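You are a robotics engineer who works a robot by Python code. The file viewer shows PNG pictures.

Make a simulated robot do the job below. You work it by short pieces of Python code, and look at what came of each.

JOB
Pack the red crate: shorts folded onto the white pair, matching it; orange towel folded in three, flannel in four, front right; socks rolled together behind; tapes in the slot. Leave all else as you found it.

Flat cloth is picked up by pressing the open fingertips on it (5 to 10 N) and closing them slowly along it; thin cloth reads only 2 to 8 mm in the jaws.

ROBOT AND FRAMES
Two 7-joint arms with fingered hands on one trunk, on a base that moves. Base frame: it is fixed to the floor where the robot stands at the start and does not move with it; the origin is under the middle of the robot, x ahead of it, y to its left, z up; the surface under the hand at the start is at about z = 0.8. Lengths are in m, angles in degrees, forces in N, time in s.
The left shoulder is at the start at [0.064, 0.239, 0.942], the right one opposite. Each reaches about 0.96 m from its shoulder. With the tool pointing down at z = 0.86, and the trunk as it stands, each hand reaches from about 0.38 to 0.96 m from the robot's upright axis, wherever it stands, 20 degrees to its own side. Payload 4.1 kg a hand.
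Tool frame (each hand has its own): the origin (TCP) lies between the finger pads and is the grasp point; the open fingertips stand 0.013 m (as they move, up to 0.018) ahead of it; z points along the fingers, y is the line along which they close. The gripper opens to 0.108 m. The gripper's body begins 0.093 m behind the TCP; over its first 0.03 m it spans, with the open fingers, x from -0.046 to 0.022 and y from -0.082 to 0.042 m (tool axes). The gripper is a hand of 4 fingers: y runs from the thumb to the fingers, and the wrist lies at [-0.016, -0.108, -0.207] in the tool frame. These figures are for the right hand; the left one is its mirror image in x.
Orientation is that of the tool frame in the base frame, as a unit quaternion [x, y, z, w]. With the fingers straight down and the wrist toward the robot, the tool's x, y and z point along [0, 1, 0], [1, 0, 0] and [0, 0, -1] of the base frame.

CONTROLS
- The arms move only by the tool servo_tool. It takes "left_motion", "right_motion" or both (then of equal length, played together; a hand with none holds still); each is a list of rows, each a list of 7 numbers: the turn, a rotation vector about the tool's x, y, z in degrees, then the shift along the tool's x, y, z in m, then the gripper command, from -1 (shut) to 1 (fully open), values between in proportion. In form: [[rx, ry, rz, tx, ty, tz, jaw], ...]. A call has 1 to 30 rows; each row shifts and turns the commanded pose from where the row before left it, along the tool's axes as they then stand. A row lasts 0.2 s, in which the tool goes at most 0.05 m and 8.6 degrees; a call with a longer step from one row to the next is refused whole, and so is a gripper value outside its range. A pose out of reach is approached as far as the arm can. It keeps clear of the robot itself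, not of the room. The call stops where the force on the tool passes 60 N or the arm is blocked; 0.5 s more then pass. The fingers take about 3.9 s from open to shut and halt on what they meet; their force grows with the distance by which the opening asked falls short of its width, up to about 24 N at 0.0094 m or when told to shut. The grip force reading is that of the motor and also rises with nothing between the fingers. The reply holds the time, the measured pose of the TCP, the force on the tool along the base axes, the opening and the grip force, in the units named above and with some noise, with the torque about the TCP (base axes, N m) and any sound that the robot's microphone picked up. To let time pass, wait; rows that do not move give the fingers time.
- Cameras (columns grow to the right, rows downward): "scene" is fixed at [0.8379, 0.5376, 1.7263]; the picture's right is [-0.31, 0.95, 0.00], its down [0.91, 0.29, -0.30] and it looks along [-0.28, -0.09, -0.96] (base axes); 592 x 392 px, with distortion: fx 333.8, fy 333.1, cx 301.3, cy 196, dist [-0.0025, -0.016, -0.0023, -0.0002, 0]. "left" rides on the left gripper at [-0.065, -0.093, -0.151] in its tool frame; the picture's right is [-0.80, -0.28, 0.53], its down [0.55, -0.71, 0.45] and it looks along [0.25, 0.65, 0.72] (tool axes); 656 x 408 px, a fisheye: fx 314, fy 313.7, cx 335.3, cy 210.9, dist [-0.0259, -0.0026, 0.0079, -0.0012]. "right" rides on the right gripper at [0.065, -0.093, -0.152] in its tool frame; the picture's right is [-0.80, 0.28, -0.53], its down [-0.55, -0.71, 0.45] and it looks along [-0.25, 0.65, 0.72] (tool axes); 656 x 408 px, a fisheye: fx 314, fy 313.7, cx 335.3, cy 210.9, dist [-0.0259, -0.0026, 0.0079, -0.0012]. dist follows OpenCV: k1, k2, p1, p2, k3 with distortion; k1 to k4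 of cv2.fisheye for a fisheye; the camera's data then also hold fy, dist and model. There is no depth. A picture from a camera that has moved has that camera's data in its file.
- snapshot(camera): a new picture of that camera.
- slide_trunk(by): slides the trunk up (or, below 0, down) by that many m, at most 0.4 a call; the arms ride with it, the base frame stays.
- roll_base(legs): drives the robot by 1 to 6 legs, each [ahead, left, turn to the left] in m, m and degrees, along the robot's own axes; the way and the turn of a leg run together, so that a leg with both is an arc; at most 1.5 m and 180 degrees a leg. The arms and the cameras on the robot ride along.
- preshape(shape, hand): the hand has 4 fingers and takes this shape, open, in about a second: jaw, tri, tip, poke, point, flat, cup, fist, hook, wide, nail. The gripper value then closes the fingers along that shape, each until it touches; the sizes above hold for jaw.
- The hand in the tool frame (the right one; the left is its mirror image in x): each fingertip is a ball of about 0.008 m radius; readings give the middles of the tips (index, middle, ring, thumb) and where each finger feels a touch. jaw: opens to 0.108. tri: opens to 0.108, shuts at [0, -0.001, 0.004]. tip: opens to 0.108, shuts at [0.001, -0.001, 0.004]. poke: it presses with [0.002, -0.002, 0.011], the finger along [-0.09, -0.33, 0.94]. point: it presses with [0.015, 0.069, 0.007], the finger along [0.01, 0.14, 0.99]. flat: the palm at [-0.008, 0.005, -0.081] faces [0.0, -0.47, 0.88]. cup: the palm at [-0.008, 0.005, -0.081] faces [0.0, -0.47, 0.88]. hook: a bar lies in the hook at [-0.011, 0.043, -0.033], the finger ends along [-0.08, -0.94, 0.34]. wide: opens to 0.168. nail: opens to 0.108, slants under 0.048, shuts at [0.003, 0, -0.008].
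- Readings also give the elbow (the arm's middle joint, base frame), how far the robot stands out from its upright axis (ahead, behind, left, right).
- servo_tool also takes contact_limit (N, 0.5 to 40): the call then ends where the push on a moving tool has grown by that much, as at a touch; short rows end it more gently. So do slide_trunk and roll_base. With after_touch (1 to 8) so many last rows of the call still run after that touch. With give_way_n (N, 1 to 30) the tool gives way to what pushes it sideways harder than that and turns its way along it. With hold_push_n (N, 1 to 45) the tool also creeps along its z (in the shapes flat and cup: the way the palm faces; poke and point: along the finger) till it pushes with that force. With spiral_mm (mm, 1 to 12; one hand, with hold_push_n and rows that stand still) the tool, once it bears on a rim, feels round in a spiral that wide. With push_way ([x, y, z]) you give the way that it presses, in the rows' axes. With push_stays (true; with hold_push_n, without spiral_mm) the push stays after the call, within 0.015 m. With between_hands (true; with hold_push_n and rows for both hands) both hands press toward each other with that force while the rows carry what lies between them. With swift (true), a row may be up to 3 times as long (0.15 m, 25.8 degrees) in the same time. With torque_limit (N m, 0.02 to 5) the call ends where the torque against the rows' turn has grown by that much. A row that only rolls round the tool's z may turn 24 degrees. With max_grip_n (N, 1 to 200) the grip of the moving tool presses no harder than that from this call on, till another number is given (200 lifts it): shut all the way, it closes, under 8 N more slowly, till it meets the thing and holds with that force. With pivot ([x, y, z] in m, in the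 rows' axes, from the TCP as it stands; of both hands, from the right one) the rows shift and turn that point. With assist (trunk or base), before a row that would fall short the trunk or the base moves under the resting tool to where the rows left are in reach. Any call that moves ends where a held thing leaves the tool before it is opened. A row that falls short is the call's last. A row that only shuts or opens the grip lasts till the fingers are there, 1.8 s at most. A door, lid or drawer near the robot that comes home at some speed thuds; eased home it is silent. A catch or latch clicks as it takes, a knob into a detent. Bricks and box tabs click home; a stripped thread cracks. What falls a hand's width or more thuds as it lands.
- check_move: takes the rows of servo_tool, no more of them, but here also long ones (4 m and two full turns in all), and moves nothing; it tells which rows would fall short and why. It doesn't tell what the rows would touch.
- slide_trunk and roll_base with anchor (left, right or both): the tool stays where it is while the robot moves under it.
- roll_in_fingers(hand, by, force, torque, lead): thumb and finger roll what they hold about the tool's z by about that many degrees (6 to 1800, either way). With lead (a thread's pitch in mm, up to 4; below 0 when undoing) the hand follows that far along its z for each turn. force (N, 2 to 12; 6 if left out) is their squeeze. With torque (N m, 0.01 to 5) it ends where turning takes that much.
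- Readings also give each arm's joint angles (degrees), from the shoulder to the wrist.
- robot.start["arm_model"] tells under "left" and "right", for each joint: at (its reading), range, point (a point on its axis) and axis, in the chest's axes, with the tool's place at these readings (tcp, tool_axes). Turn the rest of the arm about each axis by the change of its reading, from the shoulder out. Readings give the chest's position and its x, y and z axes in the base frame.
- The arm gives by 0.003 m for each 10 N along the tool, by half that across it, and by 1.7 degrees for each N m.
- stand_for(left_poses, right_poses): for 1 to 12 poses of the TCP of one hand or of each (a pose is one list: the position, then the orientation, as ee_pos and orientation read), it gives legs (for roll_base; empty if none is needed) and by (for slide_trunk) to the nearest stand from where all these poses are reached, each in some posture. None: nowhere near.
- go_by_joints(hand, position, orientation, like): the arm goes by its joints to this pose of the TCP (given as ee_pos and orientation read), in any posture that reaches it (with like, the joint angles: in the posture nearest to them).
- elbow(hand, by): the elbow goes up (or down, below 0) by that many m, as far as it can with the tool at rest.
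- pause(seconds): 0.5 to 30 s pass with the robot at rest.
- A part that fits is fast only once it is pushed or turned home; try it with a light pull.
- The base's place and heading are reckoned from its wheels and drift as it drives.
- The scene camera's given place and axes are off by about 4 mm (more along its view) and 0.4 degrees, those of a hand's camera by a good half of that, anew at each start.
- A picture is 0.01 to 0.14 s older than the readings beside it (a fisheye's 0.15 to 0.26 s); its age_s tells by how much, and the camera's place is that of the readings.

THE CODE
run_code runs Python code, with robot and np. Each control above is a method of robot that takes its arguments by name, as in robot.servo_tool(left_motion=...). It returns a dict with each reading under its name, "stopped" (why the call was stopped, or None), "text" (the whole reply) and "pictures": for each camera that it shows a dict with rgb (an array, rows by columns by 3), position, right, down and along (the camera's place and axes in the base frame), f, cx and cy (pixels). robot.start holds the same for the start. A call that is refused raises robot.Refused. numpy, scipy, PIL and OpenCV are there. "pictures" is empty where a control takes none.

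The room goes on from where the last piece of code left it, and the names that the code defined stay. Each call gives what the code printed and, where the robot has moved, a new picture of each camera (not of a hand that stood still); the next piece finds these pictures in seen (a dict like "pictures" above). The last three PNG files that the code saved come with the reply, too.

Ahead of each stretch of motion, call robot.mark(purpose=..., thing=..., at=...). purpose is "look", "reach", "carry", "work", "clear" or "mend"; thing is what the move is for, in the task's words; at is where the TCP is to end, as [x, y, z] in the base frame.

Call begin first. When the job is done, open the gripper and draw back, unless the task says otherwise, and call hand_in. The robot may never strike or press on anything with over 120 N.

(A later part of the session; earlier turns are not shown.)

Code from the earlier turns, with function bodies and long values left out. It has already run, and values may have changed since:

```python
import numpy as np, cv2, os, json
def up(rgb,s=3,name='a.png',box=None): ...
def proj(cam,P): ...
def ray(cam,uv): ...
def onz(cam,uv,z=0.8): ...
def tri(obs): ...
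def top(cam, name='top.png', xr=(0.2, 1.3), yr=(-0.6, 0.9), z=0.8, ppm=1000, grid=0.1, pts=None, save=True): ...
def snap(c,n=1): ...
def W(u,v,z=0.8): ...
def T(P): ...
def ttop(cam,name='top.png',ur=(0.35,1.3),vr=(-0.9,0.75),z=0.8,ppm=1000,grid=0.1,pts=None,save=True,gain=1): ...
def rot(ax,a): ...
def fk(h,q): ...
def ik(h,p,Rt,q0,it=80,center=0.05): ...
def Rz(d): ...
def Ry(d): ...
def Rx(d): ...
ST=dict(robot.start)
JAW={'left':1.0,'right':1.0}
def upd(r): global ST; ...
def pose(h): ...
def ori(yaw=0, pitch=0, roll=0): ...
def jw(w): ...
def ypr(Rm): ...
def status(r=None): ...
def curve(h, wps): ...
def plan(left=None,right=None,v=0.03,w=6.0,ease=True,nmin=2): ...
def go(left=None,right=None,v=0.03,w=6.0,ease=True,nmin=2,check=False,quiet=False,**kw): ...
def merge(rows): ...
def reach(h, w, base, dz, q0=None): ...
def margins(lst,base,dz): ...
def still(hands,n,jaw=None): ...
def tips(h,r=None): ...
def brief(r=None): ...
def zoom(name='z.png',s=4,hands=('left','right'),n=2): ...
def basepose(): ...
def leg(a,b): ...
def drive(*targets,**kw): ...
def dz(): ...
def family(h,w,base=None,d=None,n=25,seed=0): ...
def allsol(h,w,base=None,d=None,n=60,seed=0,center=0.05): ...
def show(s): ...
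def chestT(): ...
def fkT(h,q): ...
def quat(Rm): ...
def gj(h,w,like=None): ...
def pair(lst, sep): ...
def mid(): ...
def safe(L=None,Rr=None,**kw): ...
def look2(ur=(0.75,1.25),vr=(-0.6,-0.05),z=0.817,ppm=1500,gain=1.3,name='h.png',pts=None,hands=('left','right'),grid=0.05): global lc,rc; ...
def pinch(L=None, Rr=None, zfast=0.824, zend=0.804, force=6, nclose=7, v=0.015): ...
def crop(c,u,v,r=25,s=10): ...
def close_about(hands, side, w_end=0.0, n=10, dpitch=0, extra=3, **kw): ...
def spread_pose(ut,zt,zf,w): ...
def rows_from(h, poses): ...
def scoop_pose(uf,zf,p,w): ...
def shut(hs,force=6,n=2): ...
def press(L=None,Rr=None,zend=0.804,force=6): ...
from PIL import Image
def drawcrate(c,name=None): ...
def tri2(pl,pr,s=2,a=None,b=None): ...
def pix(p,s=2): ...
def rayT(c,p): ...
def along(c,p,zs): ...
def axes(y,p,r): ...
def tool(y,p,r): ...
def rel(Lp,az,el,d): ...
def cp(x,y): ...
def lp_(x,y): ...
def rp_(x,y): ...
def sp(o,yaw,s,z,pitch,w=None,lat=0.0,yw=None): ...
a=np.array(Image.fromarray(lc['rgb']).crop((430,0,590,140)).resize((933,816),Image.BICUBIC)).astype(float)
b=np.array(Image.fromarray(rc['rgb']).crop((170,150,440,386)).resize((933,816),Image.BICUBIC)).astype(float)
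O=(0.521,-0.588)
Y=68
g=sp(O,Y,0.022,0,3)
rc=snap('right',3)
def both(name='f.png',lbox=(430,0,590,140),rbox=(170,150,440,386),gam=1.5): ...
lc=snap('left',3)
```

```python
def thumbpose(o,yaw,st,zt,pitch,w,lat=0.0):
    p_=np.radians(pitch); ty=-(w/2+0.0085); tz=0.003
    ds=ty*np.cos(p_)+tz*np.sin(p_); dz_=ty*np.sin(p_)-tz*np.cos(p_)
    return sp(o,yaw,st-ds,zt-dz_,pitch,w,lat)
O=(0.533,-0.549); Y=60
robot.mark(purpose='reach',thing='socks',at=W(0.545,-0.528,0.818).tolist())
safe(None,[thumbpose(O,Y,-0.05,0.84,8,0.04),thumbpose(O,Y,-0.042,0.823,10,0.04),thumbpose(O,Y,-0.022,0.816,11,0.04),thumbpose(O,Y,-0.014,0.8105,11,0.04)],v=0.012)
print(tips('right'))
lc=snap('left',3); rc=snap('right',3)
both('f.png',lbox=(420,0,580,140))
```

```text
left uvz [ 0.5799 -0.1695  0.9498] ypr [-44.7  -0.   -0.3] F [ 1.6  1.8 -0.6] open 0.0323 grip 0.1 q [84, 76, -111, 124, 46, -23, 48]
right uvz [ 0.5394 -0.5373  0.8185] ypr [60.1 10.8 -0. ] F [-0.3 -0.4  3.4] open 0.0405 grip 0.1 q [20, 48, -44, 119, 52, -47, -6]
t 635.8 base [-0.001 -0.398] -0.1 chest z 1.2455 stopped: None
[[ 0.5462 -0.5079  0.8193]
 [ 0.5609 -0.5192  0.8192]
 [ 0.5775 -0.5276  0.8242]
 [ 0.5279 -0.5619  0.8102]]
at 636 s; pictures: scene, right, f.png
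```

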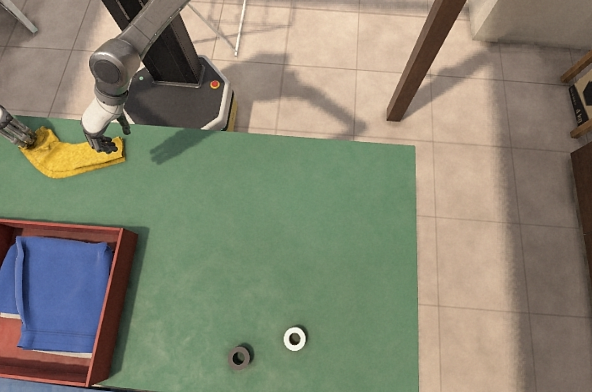

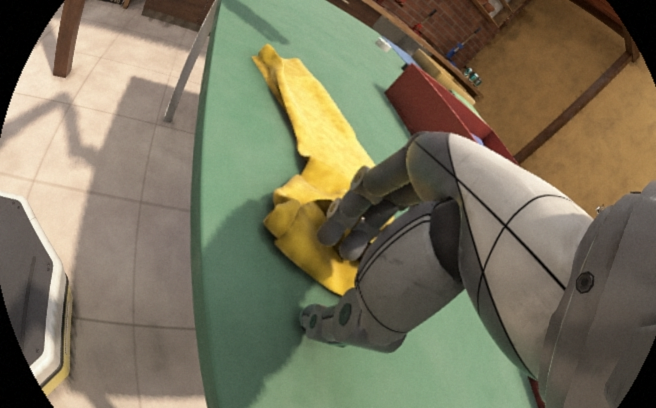

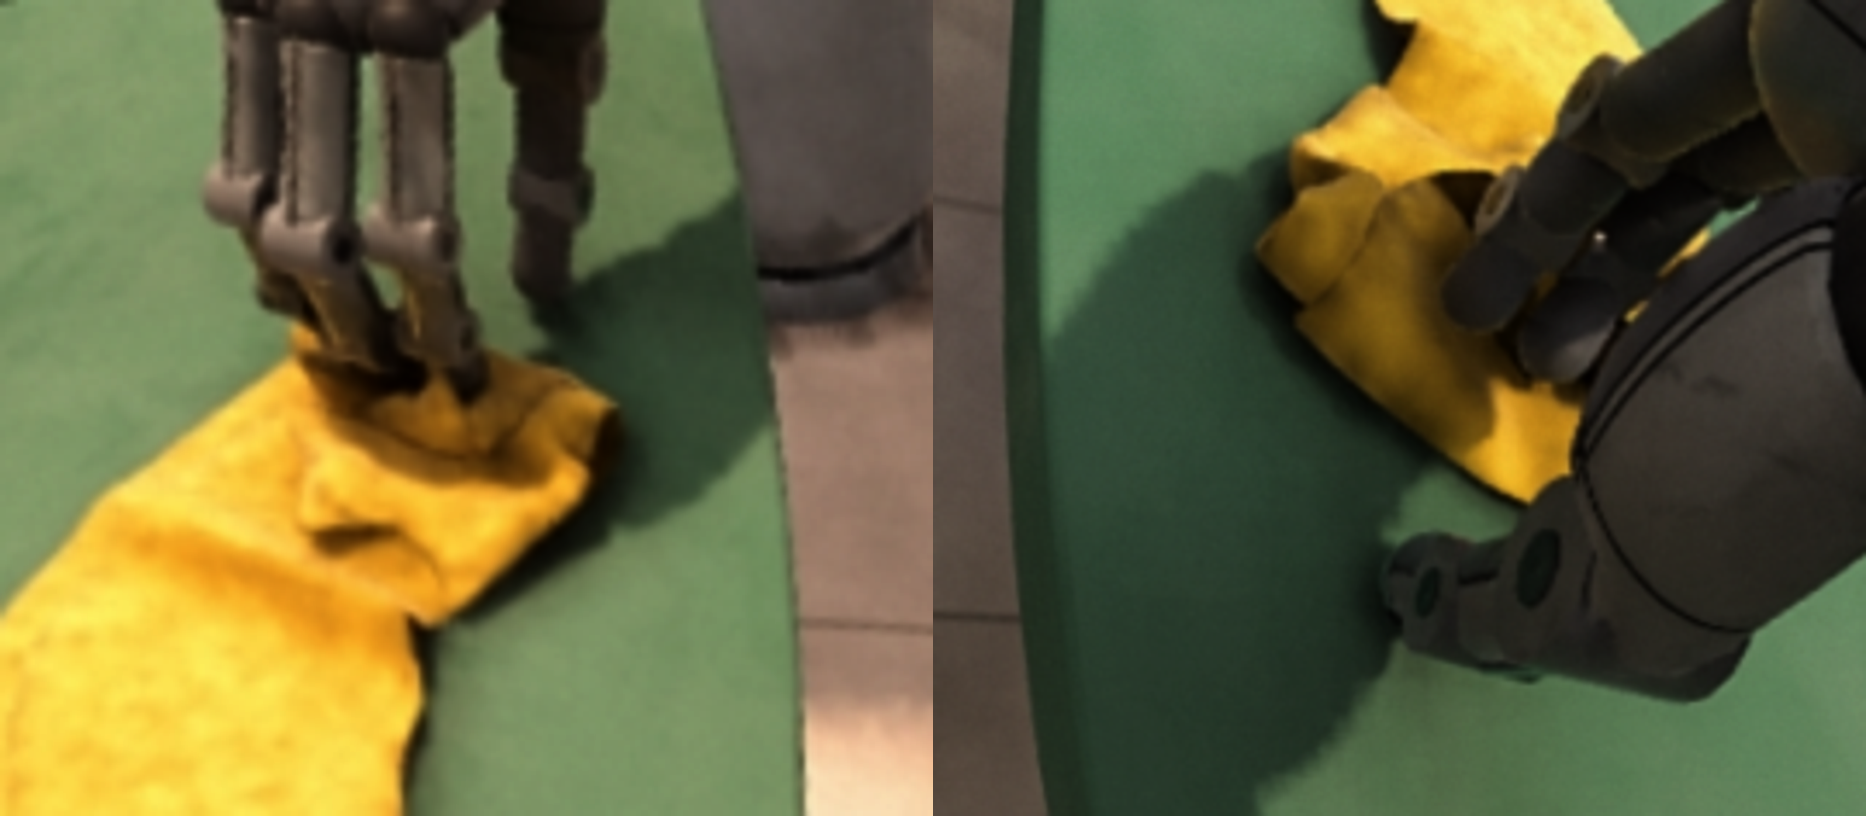

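```python
go(None,[thumbpose(O,Y,-0.010,0.811,22,0.04),thumbpose(O,Y,0.001,0.811,20,0.04),thumbpose(O,Y,0.001,0.8103,11,0.04)],v=0.008,w=5,quiet=True)
steps=[thumbpose(O,Y,0.007,0.8103,15,0.028),thumbpose(O,Y,0.016,0.8103,24,0.017),thumbpose(O,Y,0.025,0.8105,36,0.008)]
r=go(None,steps,v=0.005,w=4,nmin=3)
print(tips('right'))
JAW['right']=-1
r=robot.servo_tool(right_motion=[[0,0,0,0,0,0,-1]]*2); upd(r); status()
P=T(np.array(ST['right_ee_pos'])); print(P,[(P[0]-O[0])*np.cos(np.radians(Y))+(P[1]-O[1])*np.sin(np.radians(Y))])
robot.mark(purpose='work',thing='socks',at=W(*sp(O,Y,0.11,0.84,0)[:3]).tolist())
safe(None,[sp(O,Y,0.04,0.84,15),sp(O,Y,0.05,0.858,-8)],v=0.014)
lc=snap('left',3); rc=snap('right',3)
both('g.png',lbox=(420,0,580,140),rbox=(170,172,440,408))
```

```text
left uvz [ 0.58   -0.1696  0.9498] ypr [-44.7  -0.1  -0.2] F [ 2.2  0.8 -0.2] open 0.0323 grip 0.2 q [85, 76, -111, 124, 46, -23, 48]
right uvz [ 0.5498 -0.52    0.82  ] ypr [59.9 35.8 -0.1] F [ 1.1 -2.1  2.9] open 0.0065 grip 1.7 q [17, 51, -46, 114, 78, -15, -34]
t 641.0 base [-0.001 -0.398] -0.1 chest z 1.2455 stopped: None
[[ 0.5468 -0.5074  0.8222]
 [ 0.5639 -0.516   0.8232]
 [ 0.5769 -0.5297  0.8231]
 [ 0.5461 -0.5247  0.8113]]
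left uvz [ 0.58   -0.1695  0.9498] ypr [-44.7  -0.1  -0.2] F [ 2.2  0.8 -0.3] open 0.0323 grip 0.1 q [85, 76, -111, 124, 46, -23, 48]
right uvz [ 0.5498 -0.5197  0.8202] ypr [60.  35.8 -0.1] F [ 1.  -1.5  3.1] open 0.002 grip 24.0 q [17, 51, -46, 114, 78, -15, -34]
t 642.1 base [-0.001 -0.398] -0.1 chest z 1.2455 stopped: None
[ 0.54978514 -0.51969448  0.8202    ] [np.float64(0.03377189107266114)]
left uvz [ 0.5801 -0.1692  0.9497] ypr [-44.7  -0.   -0.3] F [1.5 0.3 0.4] open 0.0323 grip 0.2 q [84, 76, -111, 124, 46, -23, 48]
right uvz [ 0.5581 -0.5062  0.858 ] ypr [60.  -7.8  0.1] F [-2.  -0.9  1.2] open 0.0 grip 23.8 q [38, 42, -51, 117, 53, -71, 8]
t 645.5 base [-0.001 -0.398] -0.1 chest z 1.2454 stopped: None
at 645 s; pictures: scene, right, g.png
```

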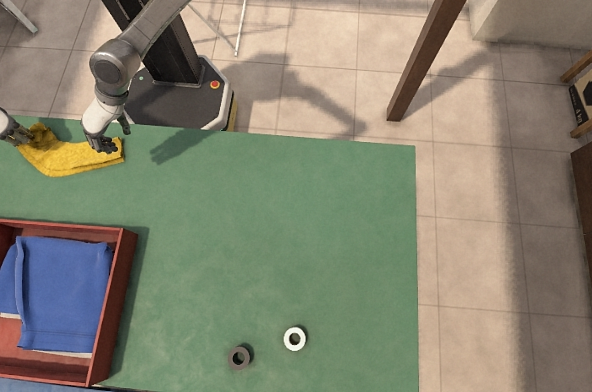

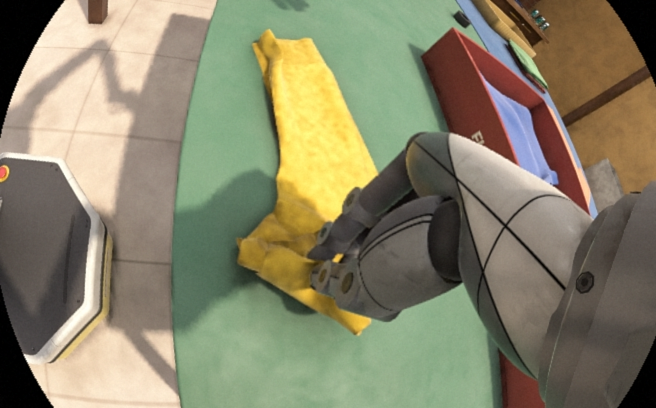

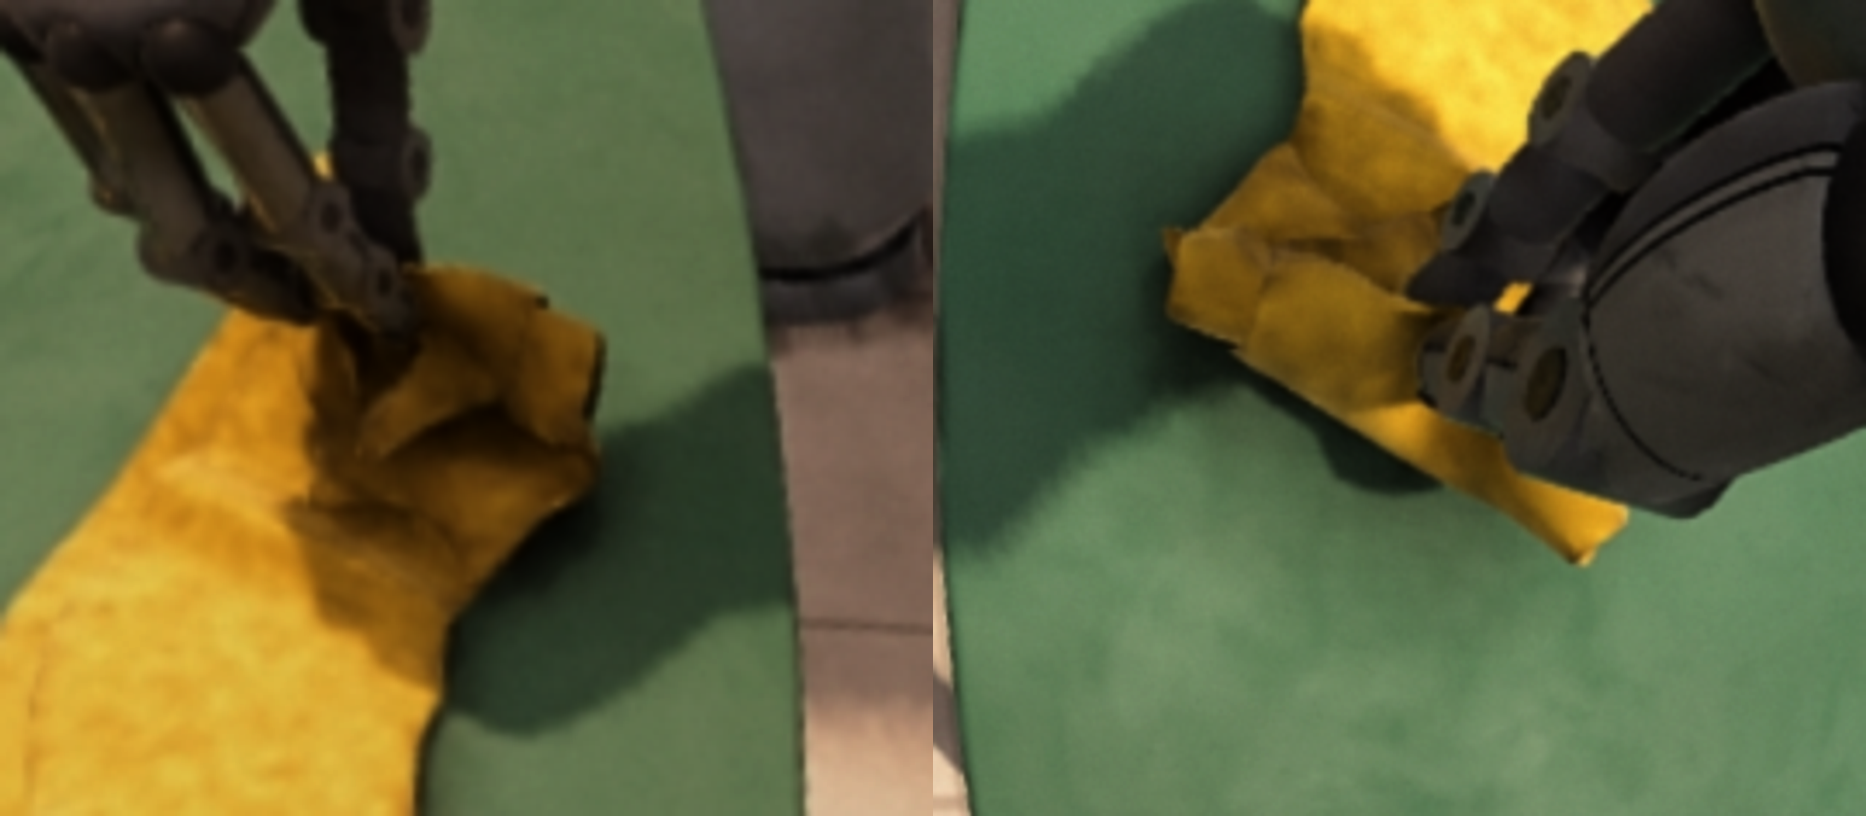

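```python
safe(None,[sp(O,Y,0.068,0.861,-26,yw=63),sp(O,Y,0.09,0.852,-44,yw=66),sp(O,Y,0.108,0.836,-56,yw=68)],v=0.012)
lc=snap('left',3); rc=snap('right',3)
both('f.png',lbox=(410,10,570,150),rbox=(170,172,440,408))
```

```text
left uvz [ 0.5802 -0.1688  0.9497] ypr [-44.7  -0.   -0.3] F [ 1.5 -0.6 -0.5] open 0.0323 grip 0.1 q [84, 76, -111, 124, 46, -23, 48]
right uvz [ 0.5872 -0.4551  0.836 ] ypr [ 67.9 -56.3  -0.2] F [-1.1  1.7  1. ] open 0.0 grip 24.2 q [64, 14, -72, 74, 66, -103, 2]
t 648.2 base [-0.001 -0.398] -0.1 chest z 1.2455 stopped: None
at 649 s; pictures: scene, right, f.png
```

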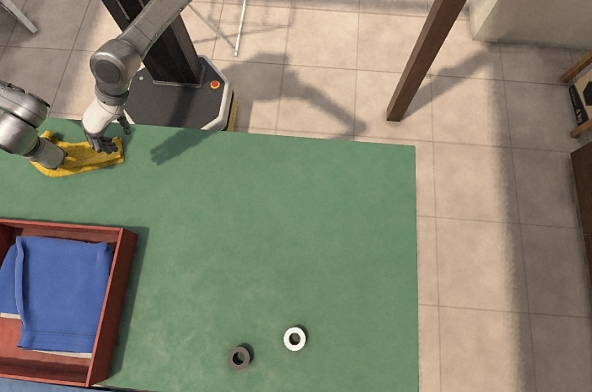

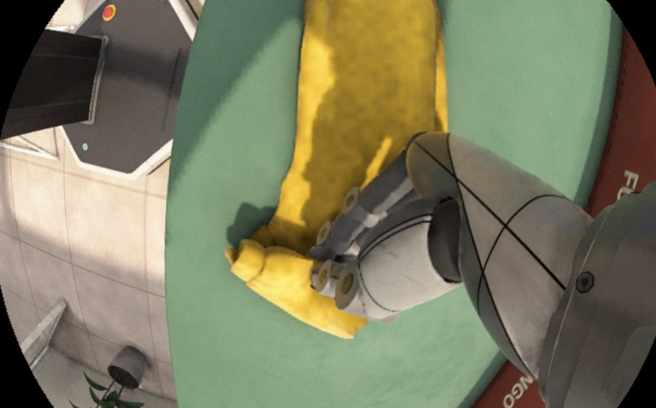

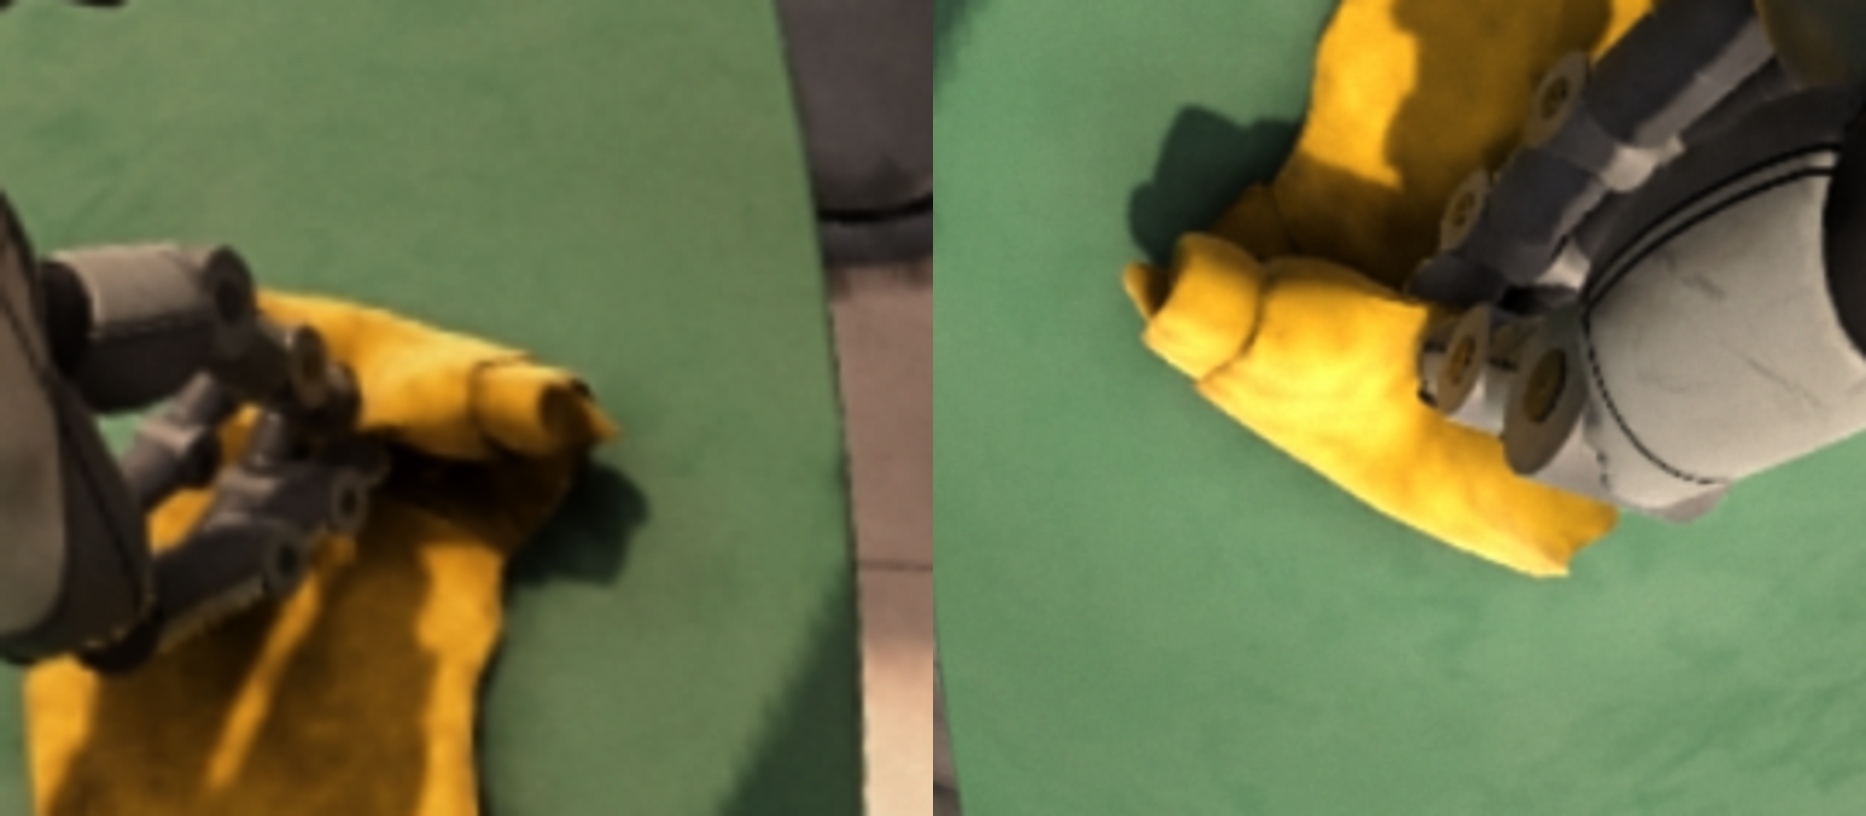

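```python
safe(None,[sp(O,Y,0.120,0.829,-60,yw=70)],v=0.007,quiet=True)
go(None,[sp(O,Y,0.120,0.833,-60,0.012,yw=70)],v=0.003,nmin=4,quiet=True)
go(None,[sp(O,Y,0.143,0.842,-58,0.016,yw=70)],v=0.012,quiet=True)
robot.mark(purpose='reach',thing='socks',at=W(0.575,-0.475,0.82).tolist())
safe(None,[sp(O,Y,0.14,0.88,-36,0.035,yw=70),sp(O,Y,0.06,0.89,8,0.05,yw=70)],v=0.025,w=8)
look2((0.48,0.72),(-0.58,-0.34),z=0.815,ppm=3400,hands=('right',),grid=0.02,gain=1.0)
lc=snap('left',3)
both('g.png',lbox=(410,10,570,150))
sc=snap('scene',3); ttop(sc,'s.png',ur=(0.45,0.72),vr=(-0.58,-0.16),z=0.812,ppm=2600,grid=0.02)
```

```text
left uvz [ 0.5802 -0.1694  0.9497] ypr [-44.7  -0.   -0.3] F [ 1.   1.5 -0.2] open 0.0323 grip 0.0 q [84, 76, -111, 124, 46, -23, 48]
right uvz [ 0.563  -0.4978  0.8915] ypr [70.2  7.8  0.3] F [-0.3  0.1  2.2] open 0.0469 grip 0.1 q [37, 50, -49, 119, 66, -53, -7]
t 659.8 base [-0.001 -0.398] -0.1 chest z 1.2459 stopped: None
at 660 s; pictures: scene, right, h.png, g.png, s.png
```

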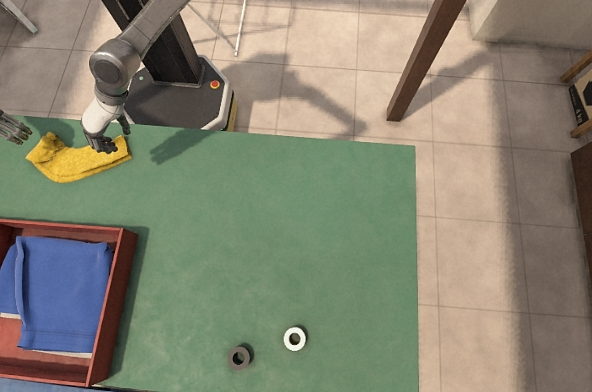

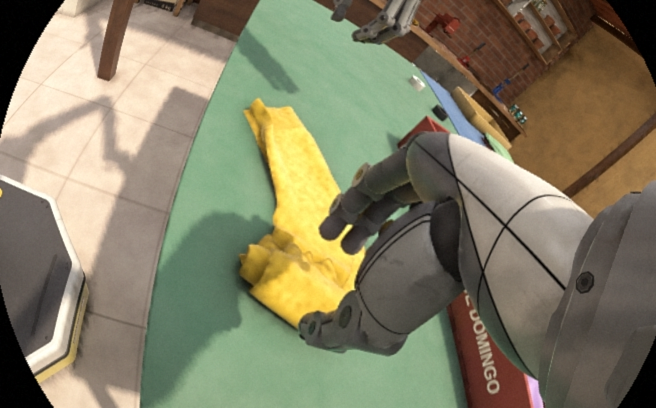

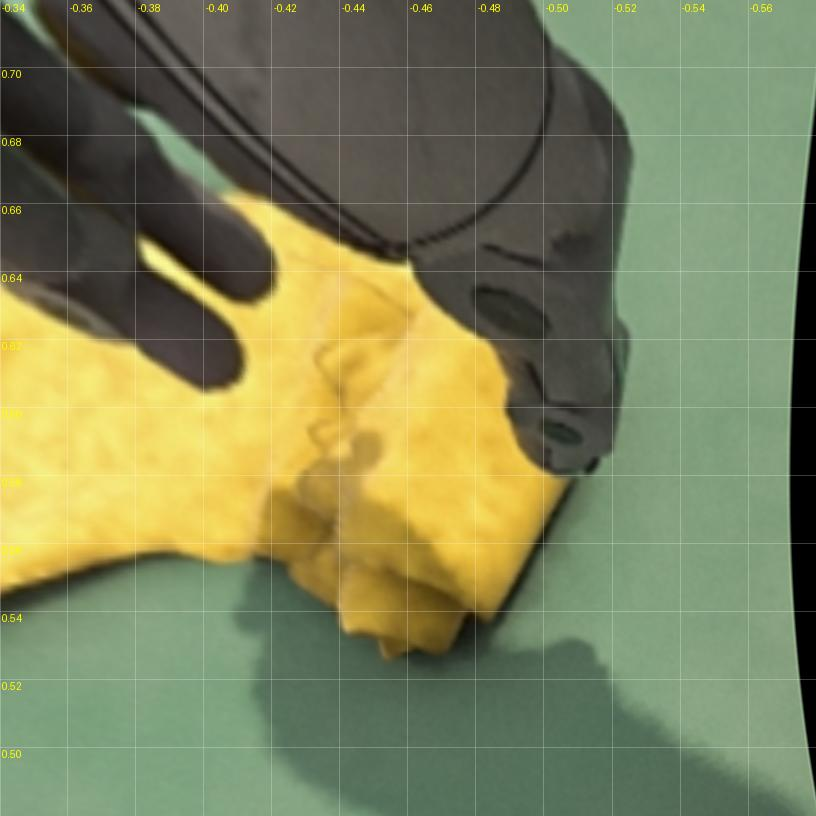

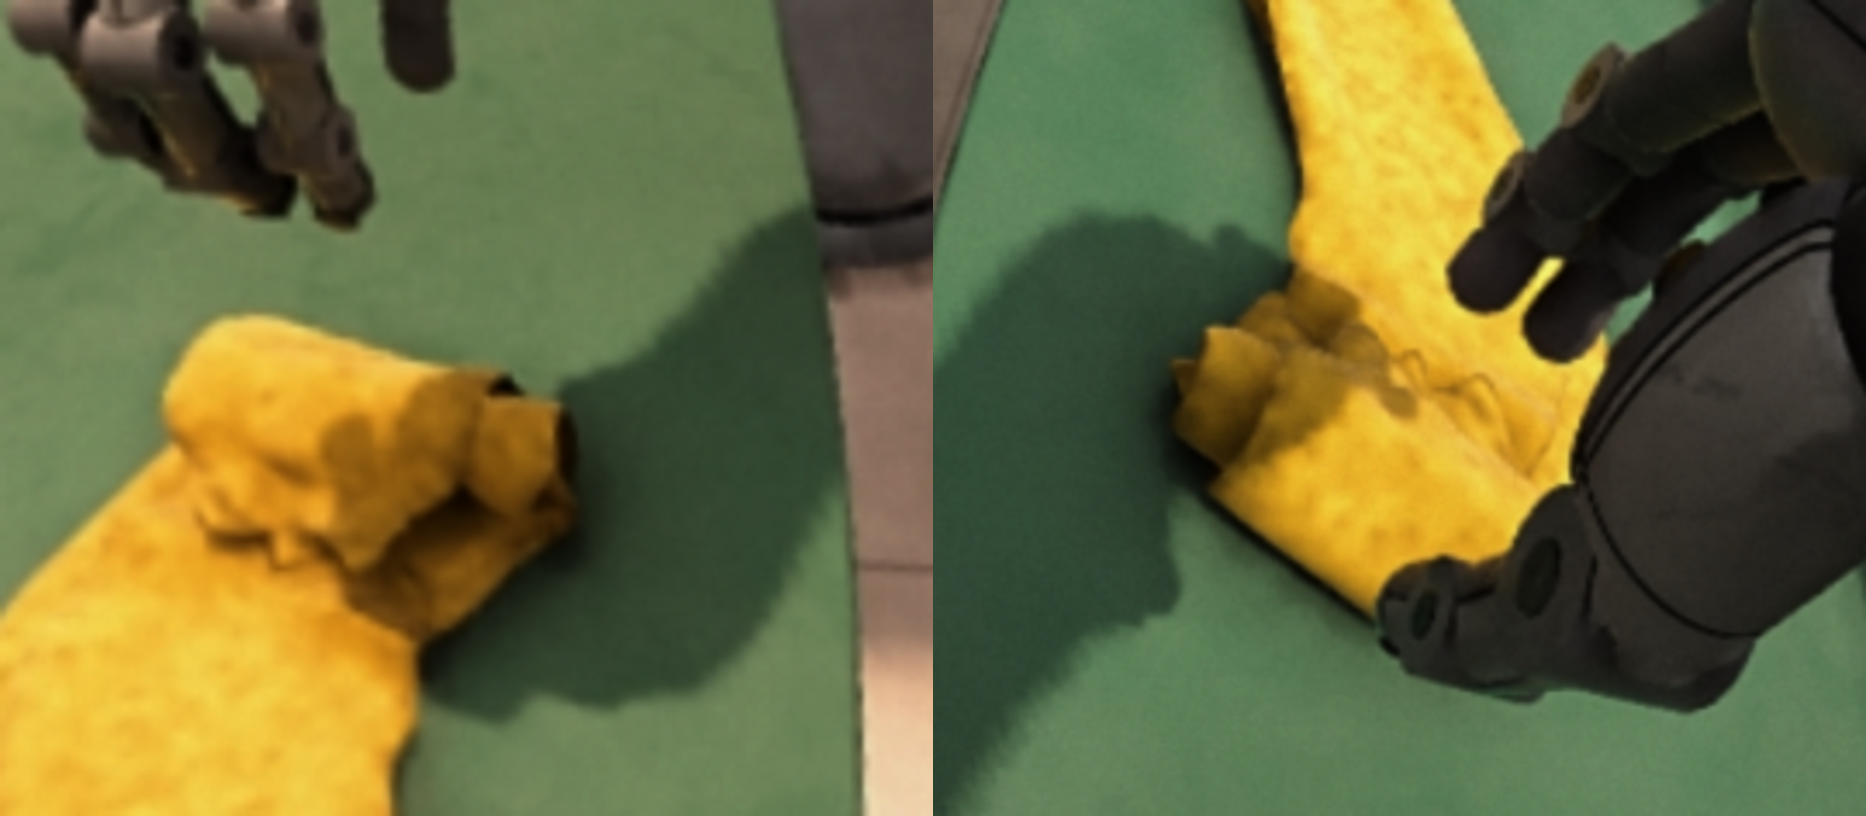

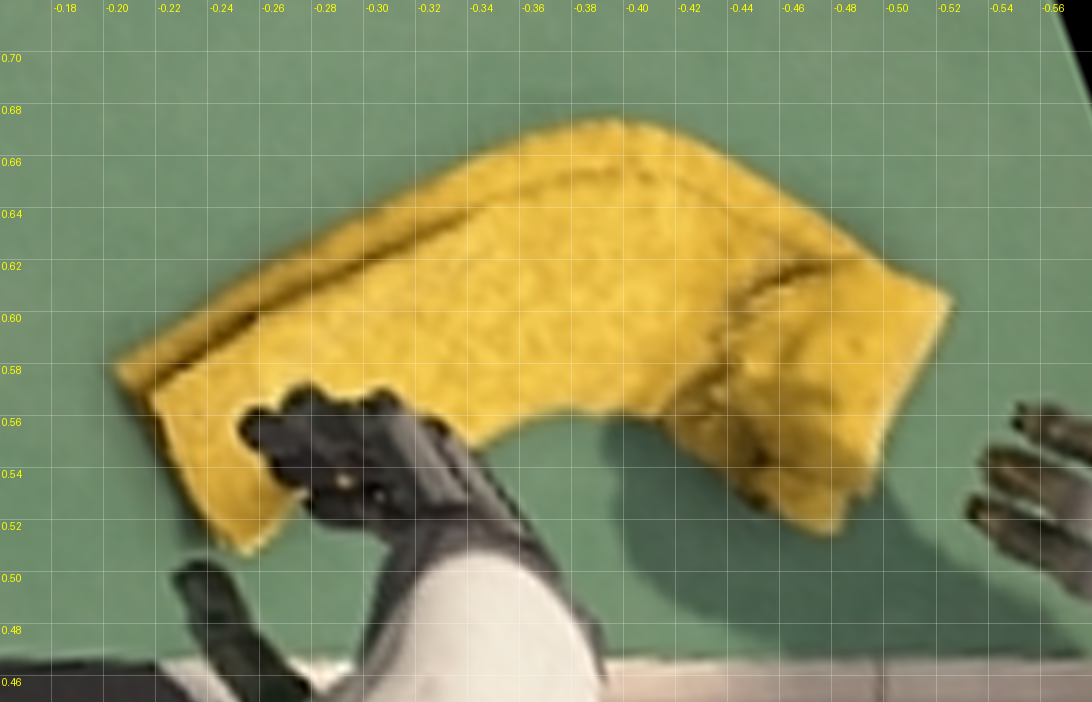

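```python
def lsp(o,Yd,s,z,pitch,w=None,lat=0.0,Yh=None):
    t=sp(o,Yd,s,z,pitch,w,lat)
    return t[:3]+((Yd if Yh is None else Yh)-180,)+t[4:]
def fingerpose(o,Yd,sf,zf,pitch,w,lat=0.0):
    # left hand, fingers pointing against the rolling direction
    p_=np.radians(pitch); ty=(w/2+0.008); tz=0.0045
    dy=ty*np.cos(p_)+tz*np.sin(p_); dz_=ty*np.sin(p_)-tz*np.cos(p_)
    return lsp(o,Yd,sf+dy,zf-dz_,pitch,w,lat)
O=(0.567,-0.501); Y=62
B=(0.0,-0.40,0)
pts=[fingerpose(O,Y,-0.012,0.81,-12,0.045),fingerpose(O,Y,0.025,0.81,-36,0.008),lsp(O,Y,0.07,0.87,10),lsp(O,Y,0.115,0.84,45,Yh=85),(0.58,-0.33,0.84,-70,45,0),(0.60,-0.40,0.82,-85,-36,0)]
print(margins([('left',w[:6]) for w in pts],B,0.3))
L=[(0.59,-0.28,0.94,-80,-4,0,0.04),(0.59,-0.45,0.90,-115,-10,0,0.045),fingerpose(O,Y,-0.013,0.85,-12,0.045)]
Rr=[(0.55,-0.62,0.90,55,10,0,0.04),(0.54,-0.72,0.90,35,15,0,0.04),(0.54,-0.73,0.90,32,15,0,0.04)]
print(margins([('right',Rr[-1][:6])],B,0.3))
print(go(L+pts[:2],Rr+Rr[-1:]*2,check=True,v=0.04,w=8)['text'].split('left fingertips')[0])
```

```text
[41, 34, 40, 52, 57, 42]
[19]
every row is in reach
at 660 s; pictures: scene
```

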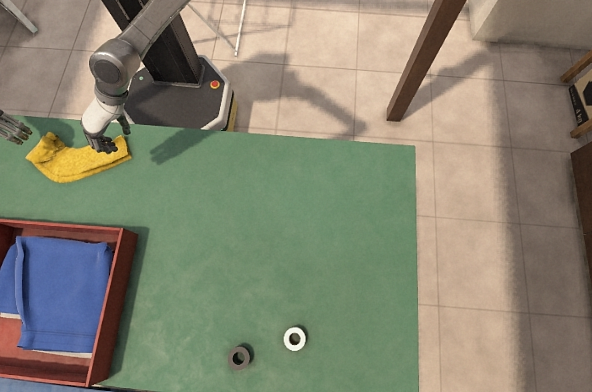

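```python
robot.mark(purpose='reach',thing='socks',at=W(*pts[0][:3]).tolist())
safe(L,Rr,v=0.035,w=8)
lc=snap('left',3); rc=snap('right',3)
def both2(name,tgt,rl=70,rr=70,gam=1.5):
    ims=[]
    for c,r_ in ((lc,rl),(rc,rr)):
        q=np.array(proj(c,W(*tgt))).ravel().astype(int)
        ims.append(np.array(Image.fromarray(c['rgb']).crop((q[0]-r_,q[1]-r_,q[0]+r_,q[1]+r_)).resize((880,880),Image.BICUBIC)).astype(float))
    Image.fromarray((255*(np.hstack(ims)/255)**gam).astype(np.uint8)).save(name)
both2('f.png',(0.575,-0.475,0.82),110,70)
look2((0.48,0.72),(-0.58,-0.34),z=0.812,ppm=3400,grid=0.02,gain=1.0)
```

```text
left uvz [ 0.5741 -0.4876  0.8604] ypr [-118.1  -12.2    0. ] F [0.7 1.7 1.5] open 0.0445 grip 0.1 q [88, 21, -98, 85, 112, -46, -49]
right uvz [ 0.5392 -0.7289  0.8984] ypr [32. 15.  0.] F [ 0.  -0.7  1.4] open 0.0405 grip 0.1 q [2, 66, -23, 127, 44, -38, 18]
t 663.6 base [-0.001 -0.398] -0.1 chest z 1.2474 stopped: None
at 664 s; pictures: scene, right, left, f.png, h.png
```

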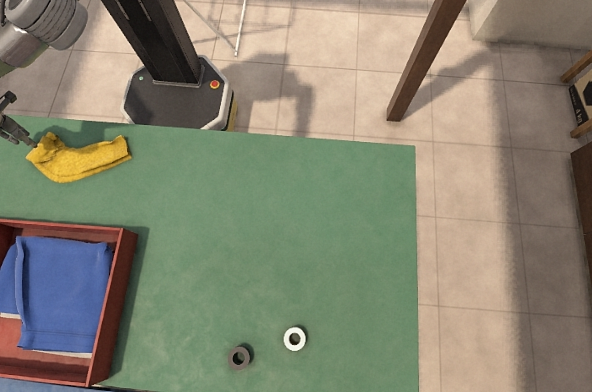

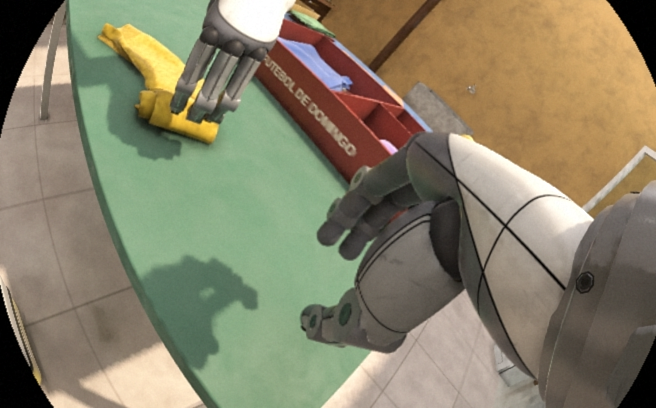

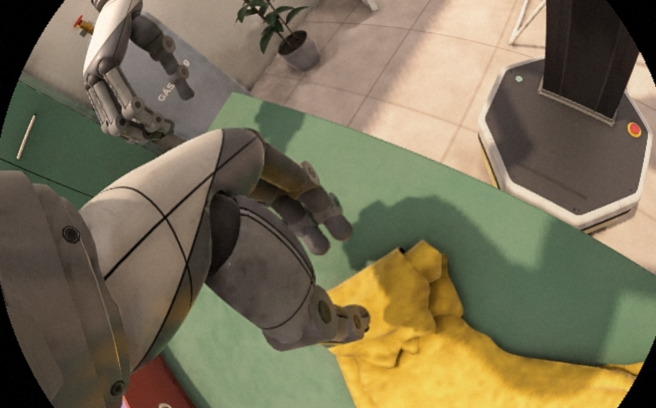

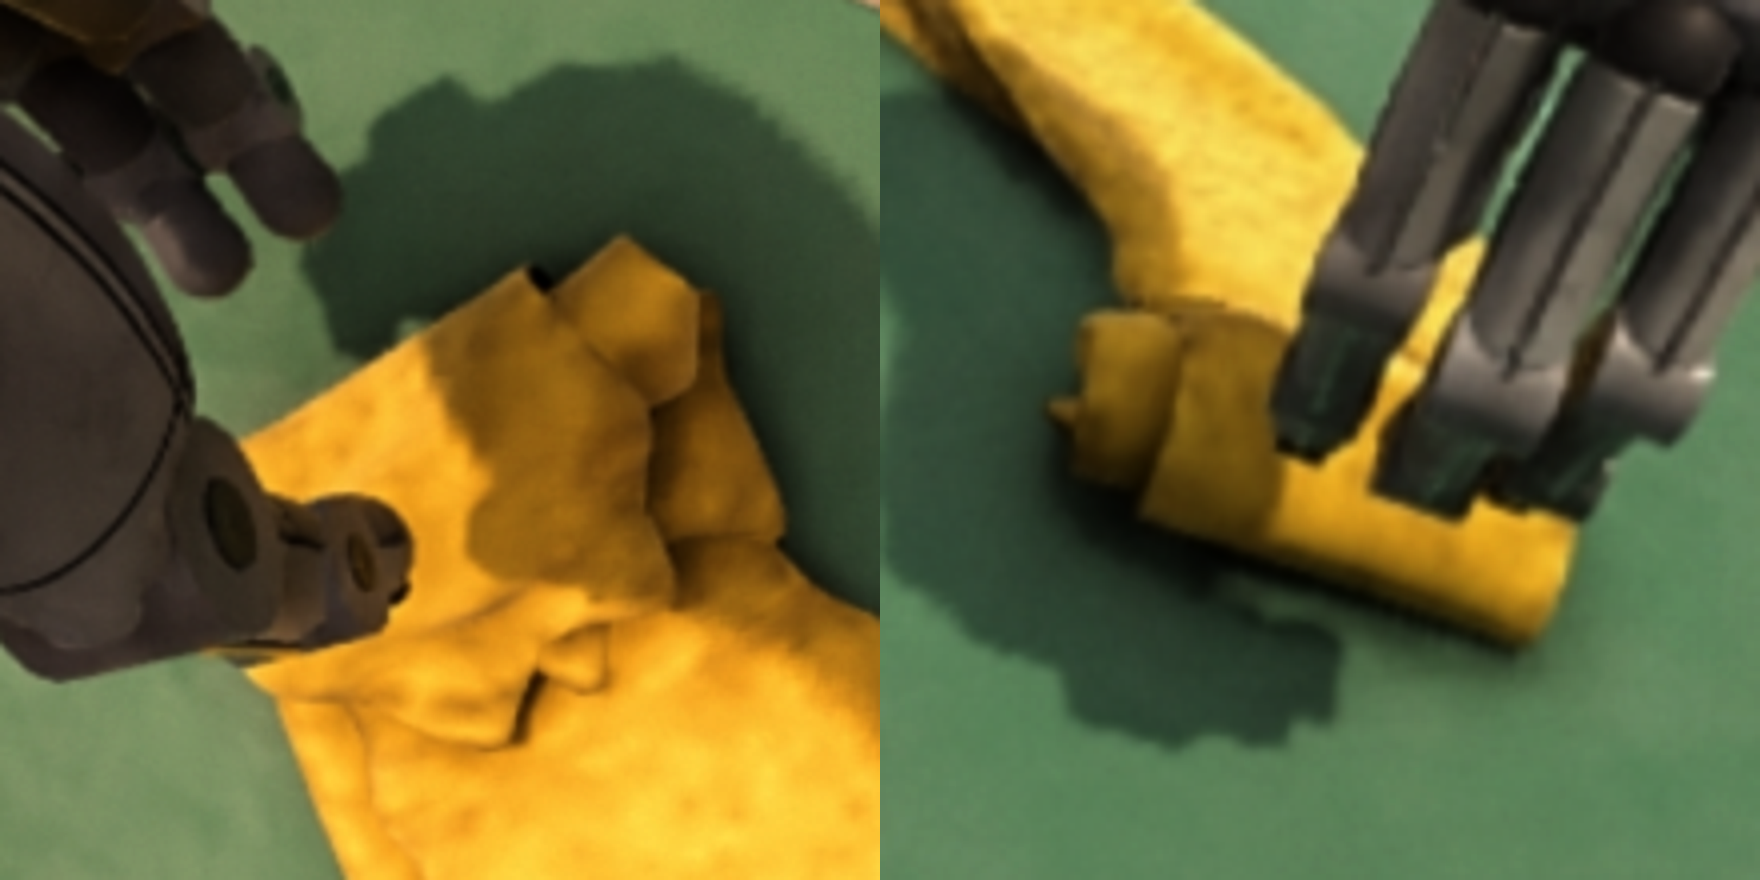

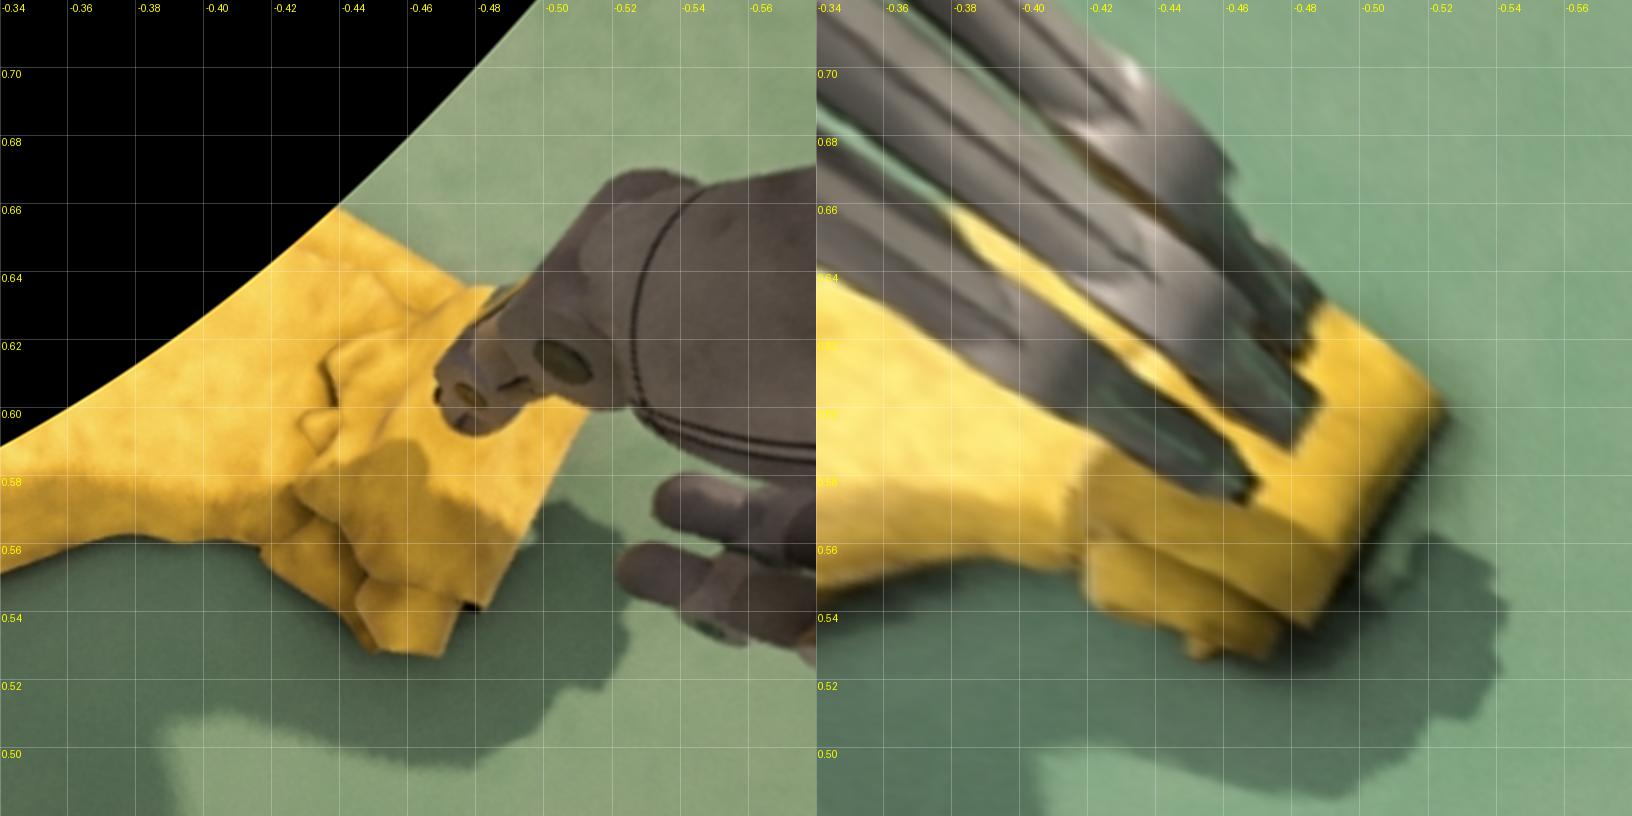

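```python
O=(0.567,-0.503); Y=60
go([fingerpose(O,Y,-0.013,0.82,-14,0.045),fingerpose(O,Y,-0.012,0.8103,-14,0.045)],None,v=0.012)
print(tips('left'))
steps=[fingerpose(O,Y,0.002,0.8103,-18,0.032),fingerpose(O,Y,0.015,0.8103,-27,0.02),fingerpose(O,Y,0.026,0.8105,-38,0.010)]
r=go(steps,None,v=0.005,w=4,nmin=3)
print(tips('left'))
lc=snap('left',2); rc=snap('right',2)
both2('g.png',(0.575,-0.475,0.82),110,70)
```

```text
left uvz [ 0.5756 -0.4886  0.8219] ypr [-1.197e+02 -1.390e+01 -1.000e-01] F [1.5 1.5 1.6] open 0.0445 grip 0.1 q [86, 17, -100, 81, 111, -46, -52]
right uvz [ 0.5393 -0.7288  0.8986] ypr [32. 15.  0.] F [ 0.4 -0.6  0.3] open 0.0405 grip 0.1 q [2, 66, -23, 127, 45, -38, 18]
t 665.3 base [-0.001 -0.398] -0.1 chest z 1.2449 stopped: None
[[ 0.5541 -0.5085  0.8103]
 [ 0.5699 -0.5185  0.8104]
 [ 0.5843 -0.5279  0.8145]
 [ 0.5914 -0.4641  0.8259]]
left uvz [ 0.5835 -0.4737  0.8218] ypr [-120.1  -38.    -0.2] F [0.6 0.9 2.4] open 0.0102 grip 9.1 q [96, 7, -113, 81, 100, -51, -32]
right uvz [ 0.5393 -0.7288  0.8985] ypr [32. 15.  0.] F [ 0.3 -0.8 -0.1] open 0.0405 grip 0.0 q [2, 66, -23, 127, 44, -38, 18]
t 667.6 base [-0.001 -0.398] -0.1 chest z 1.2447 stopped: None
[[ 0.5723 -0.4739  0.8141]
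 [ 0.589  -0.4847  0.8126]
 [ 0.6038 -0.4917  0.8179]
 [ 0.5877 -0.4641  0.8276]]
at 668 s; pictures: scene, left, g.png
```

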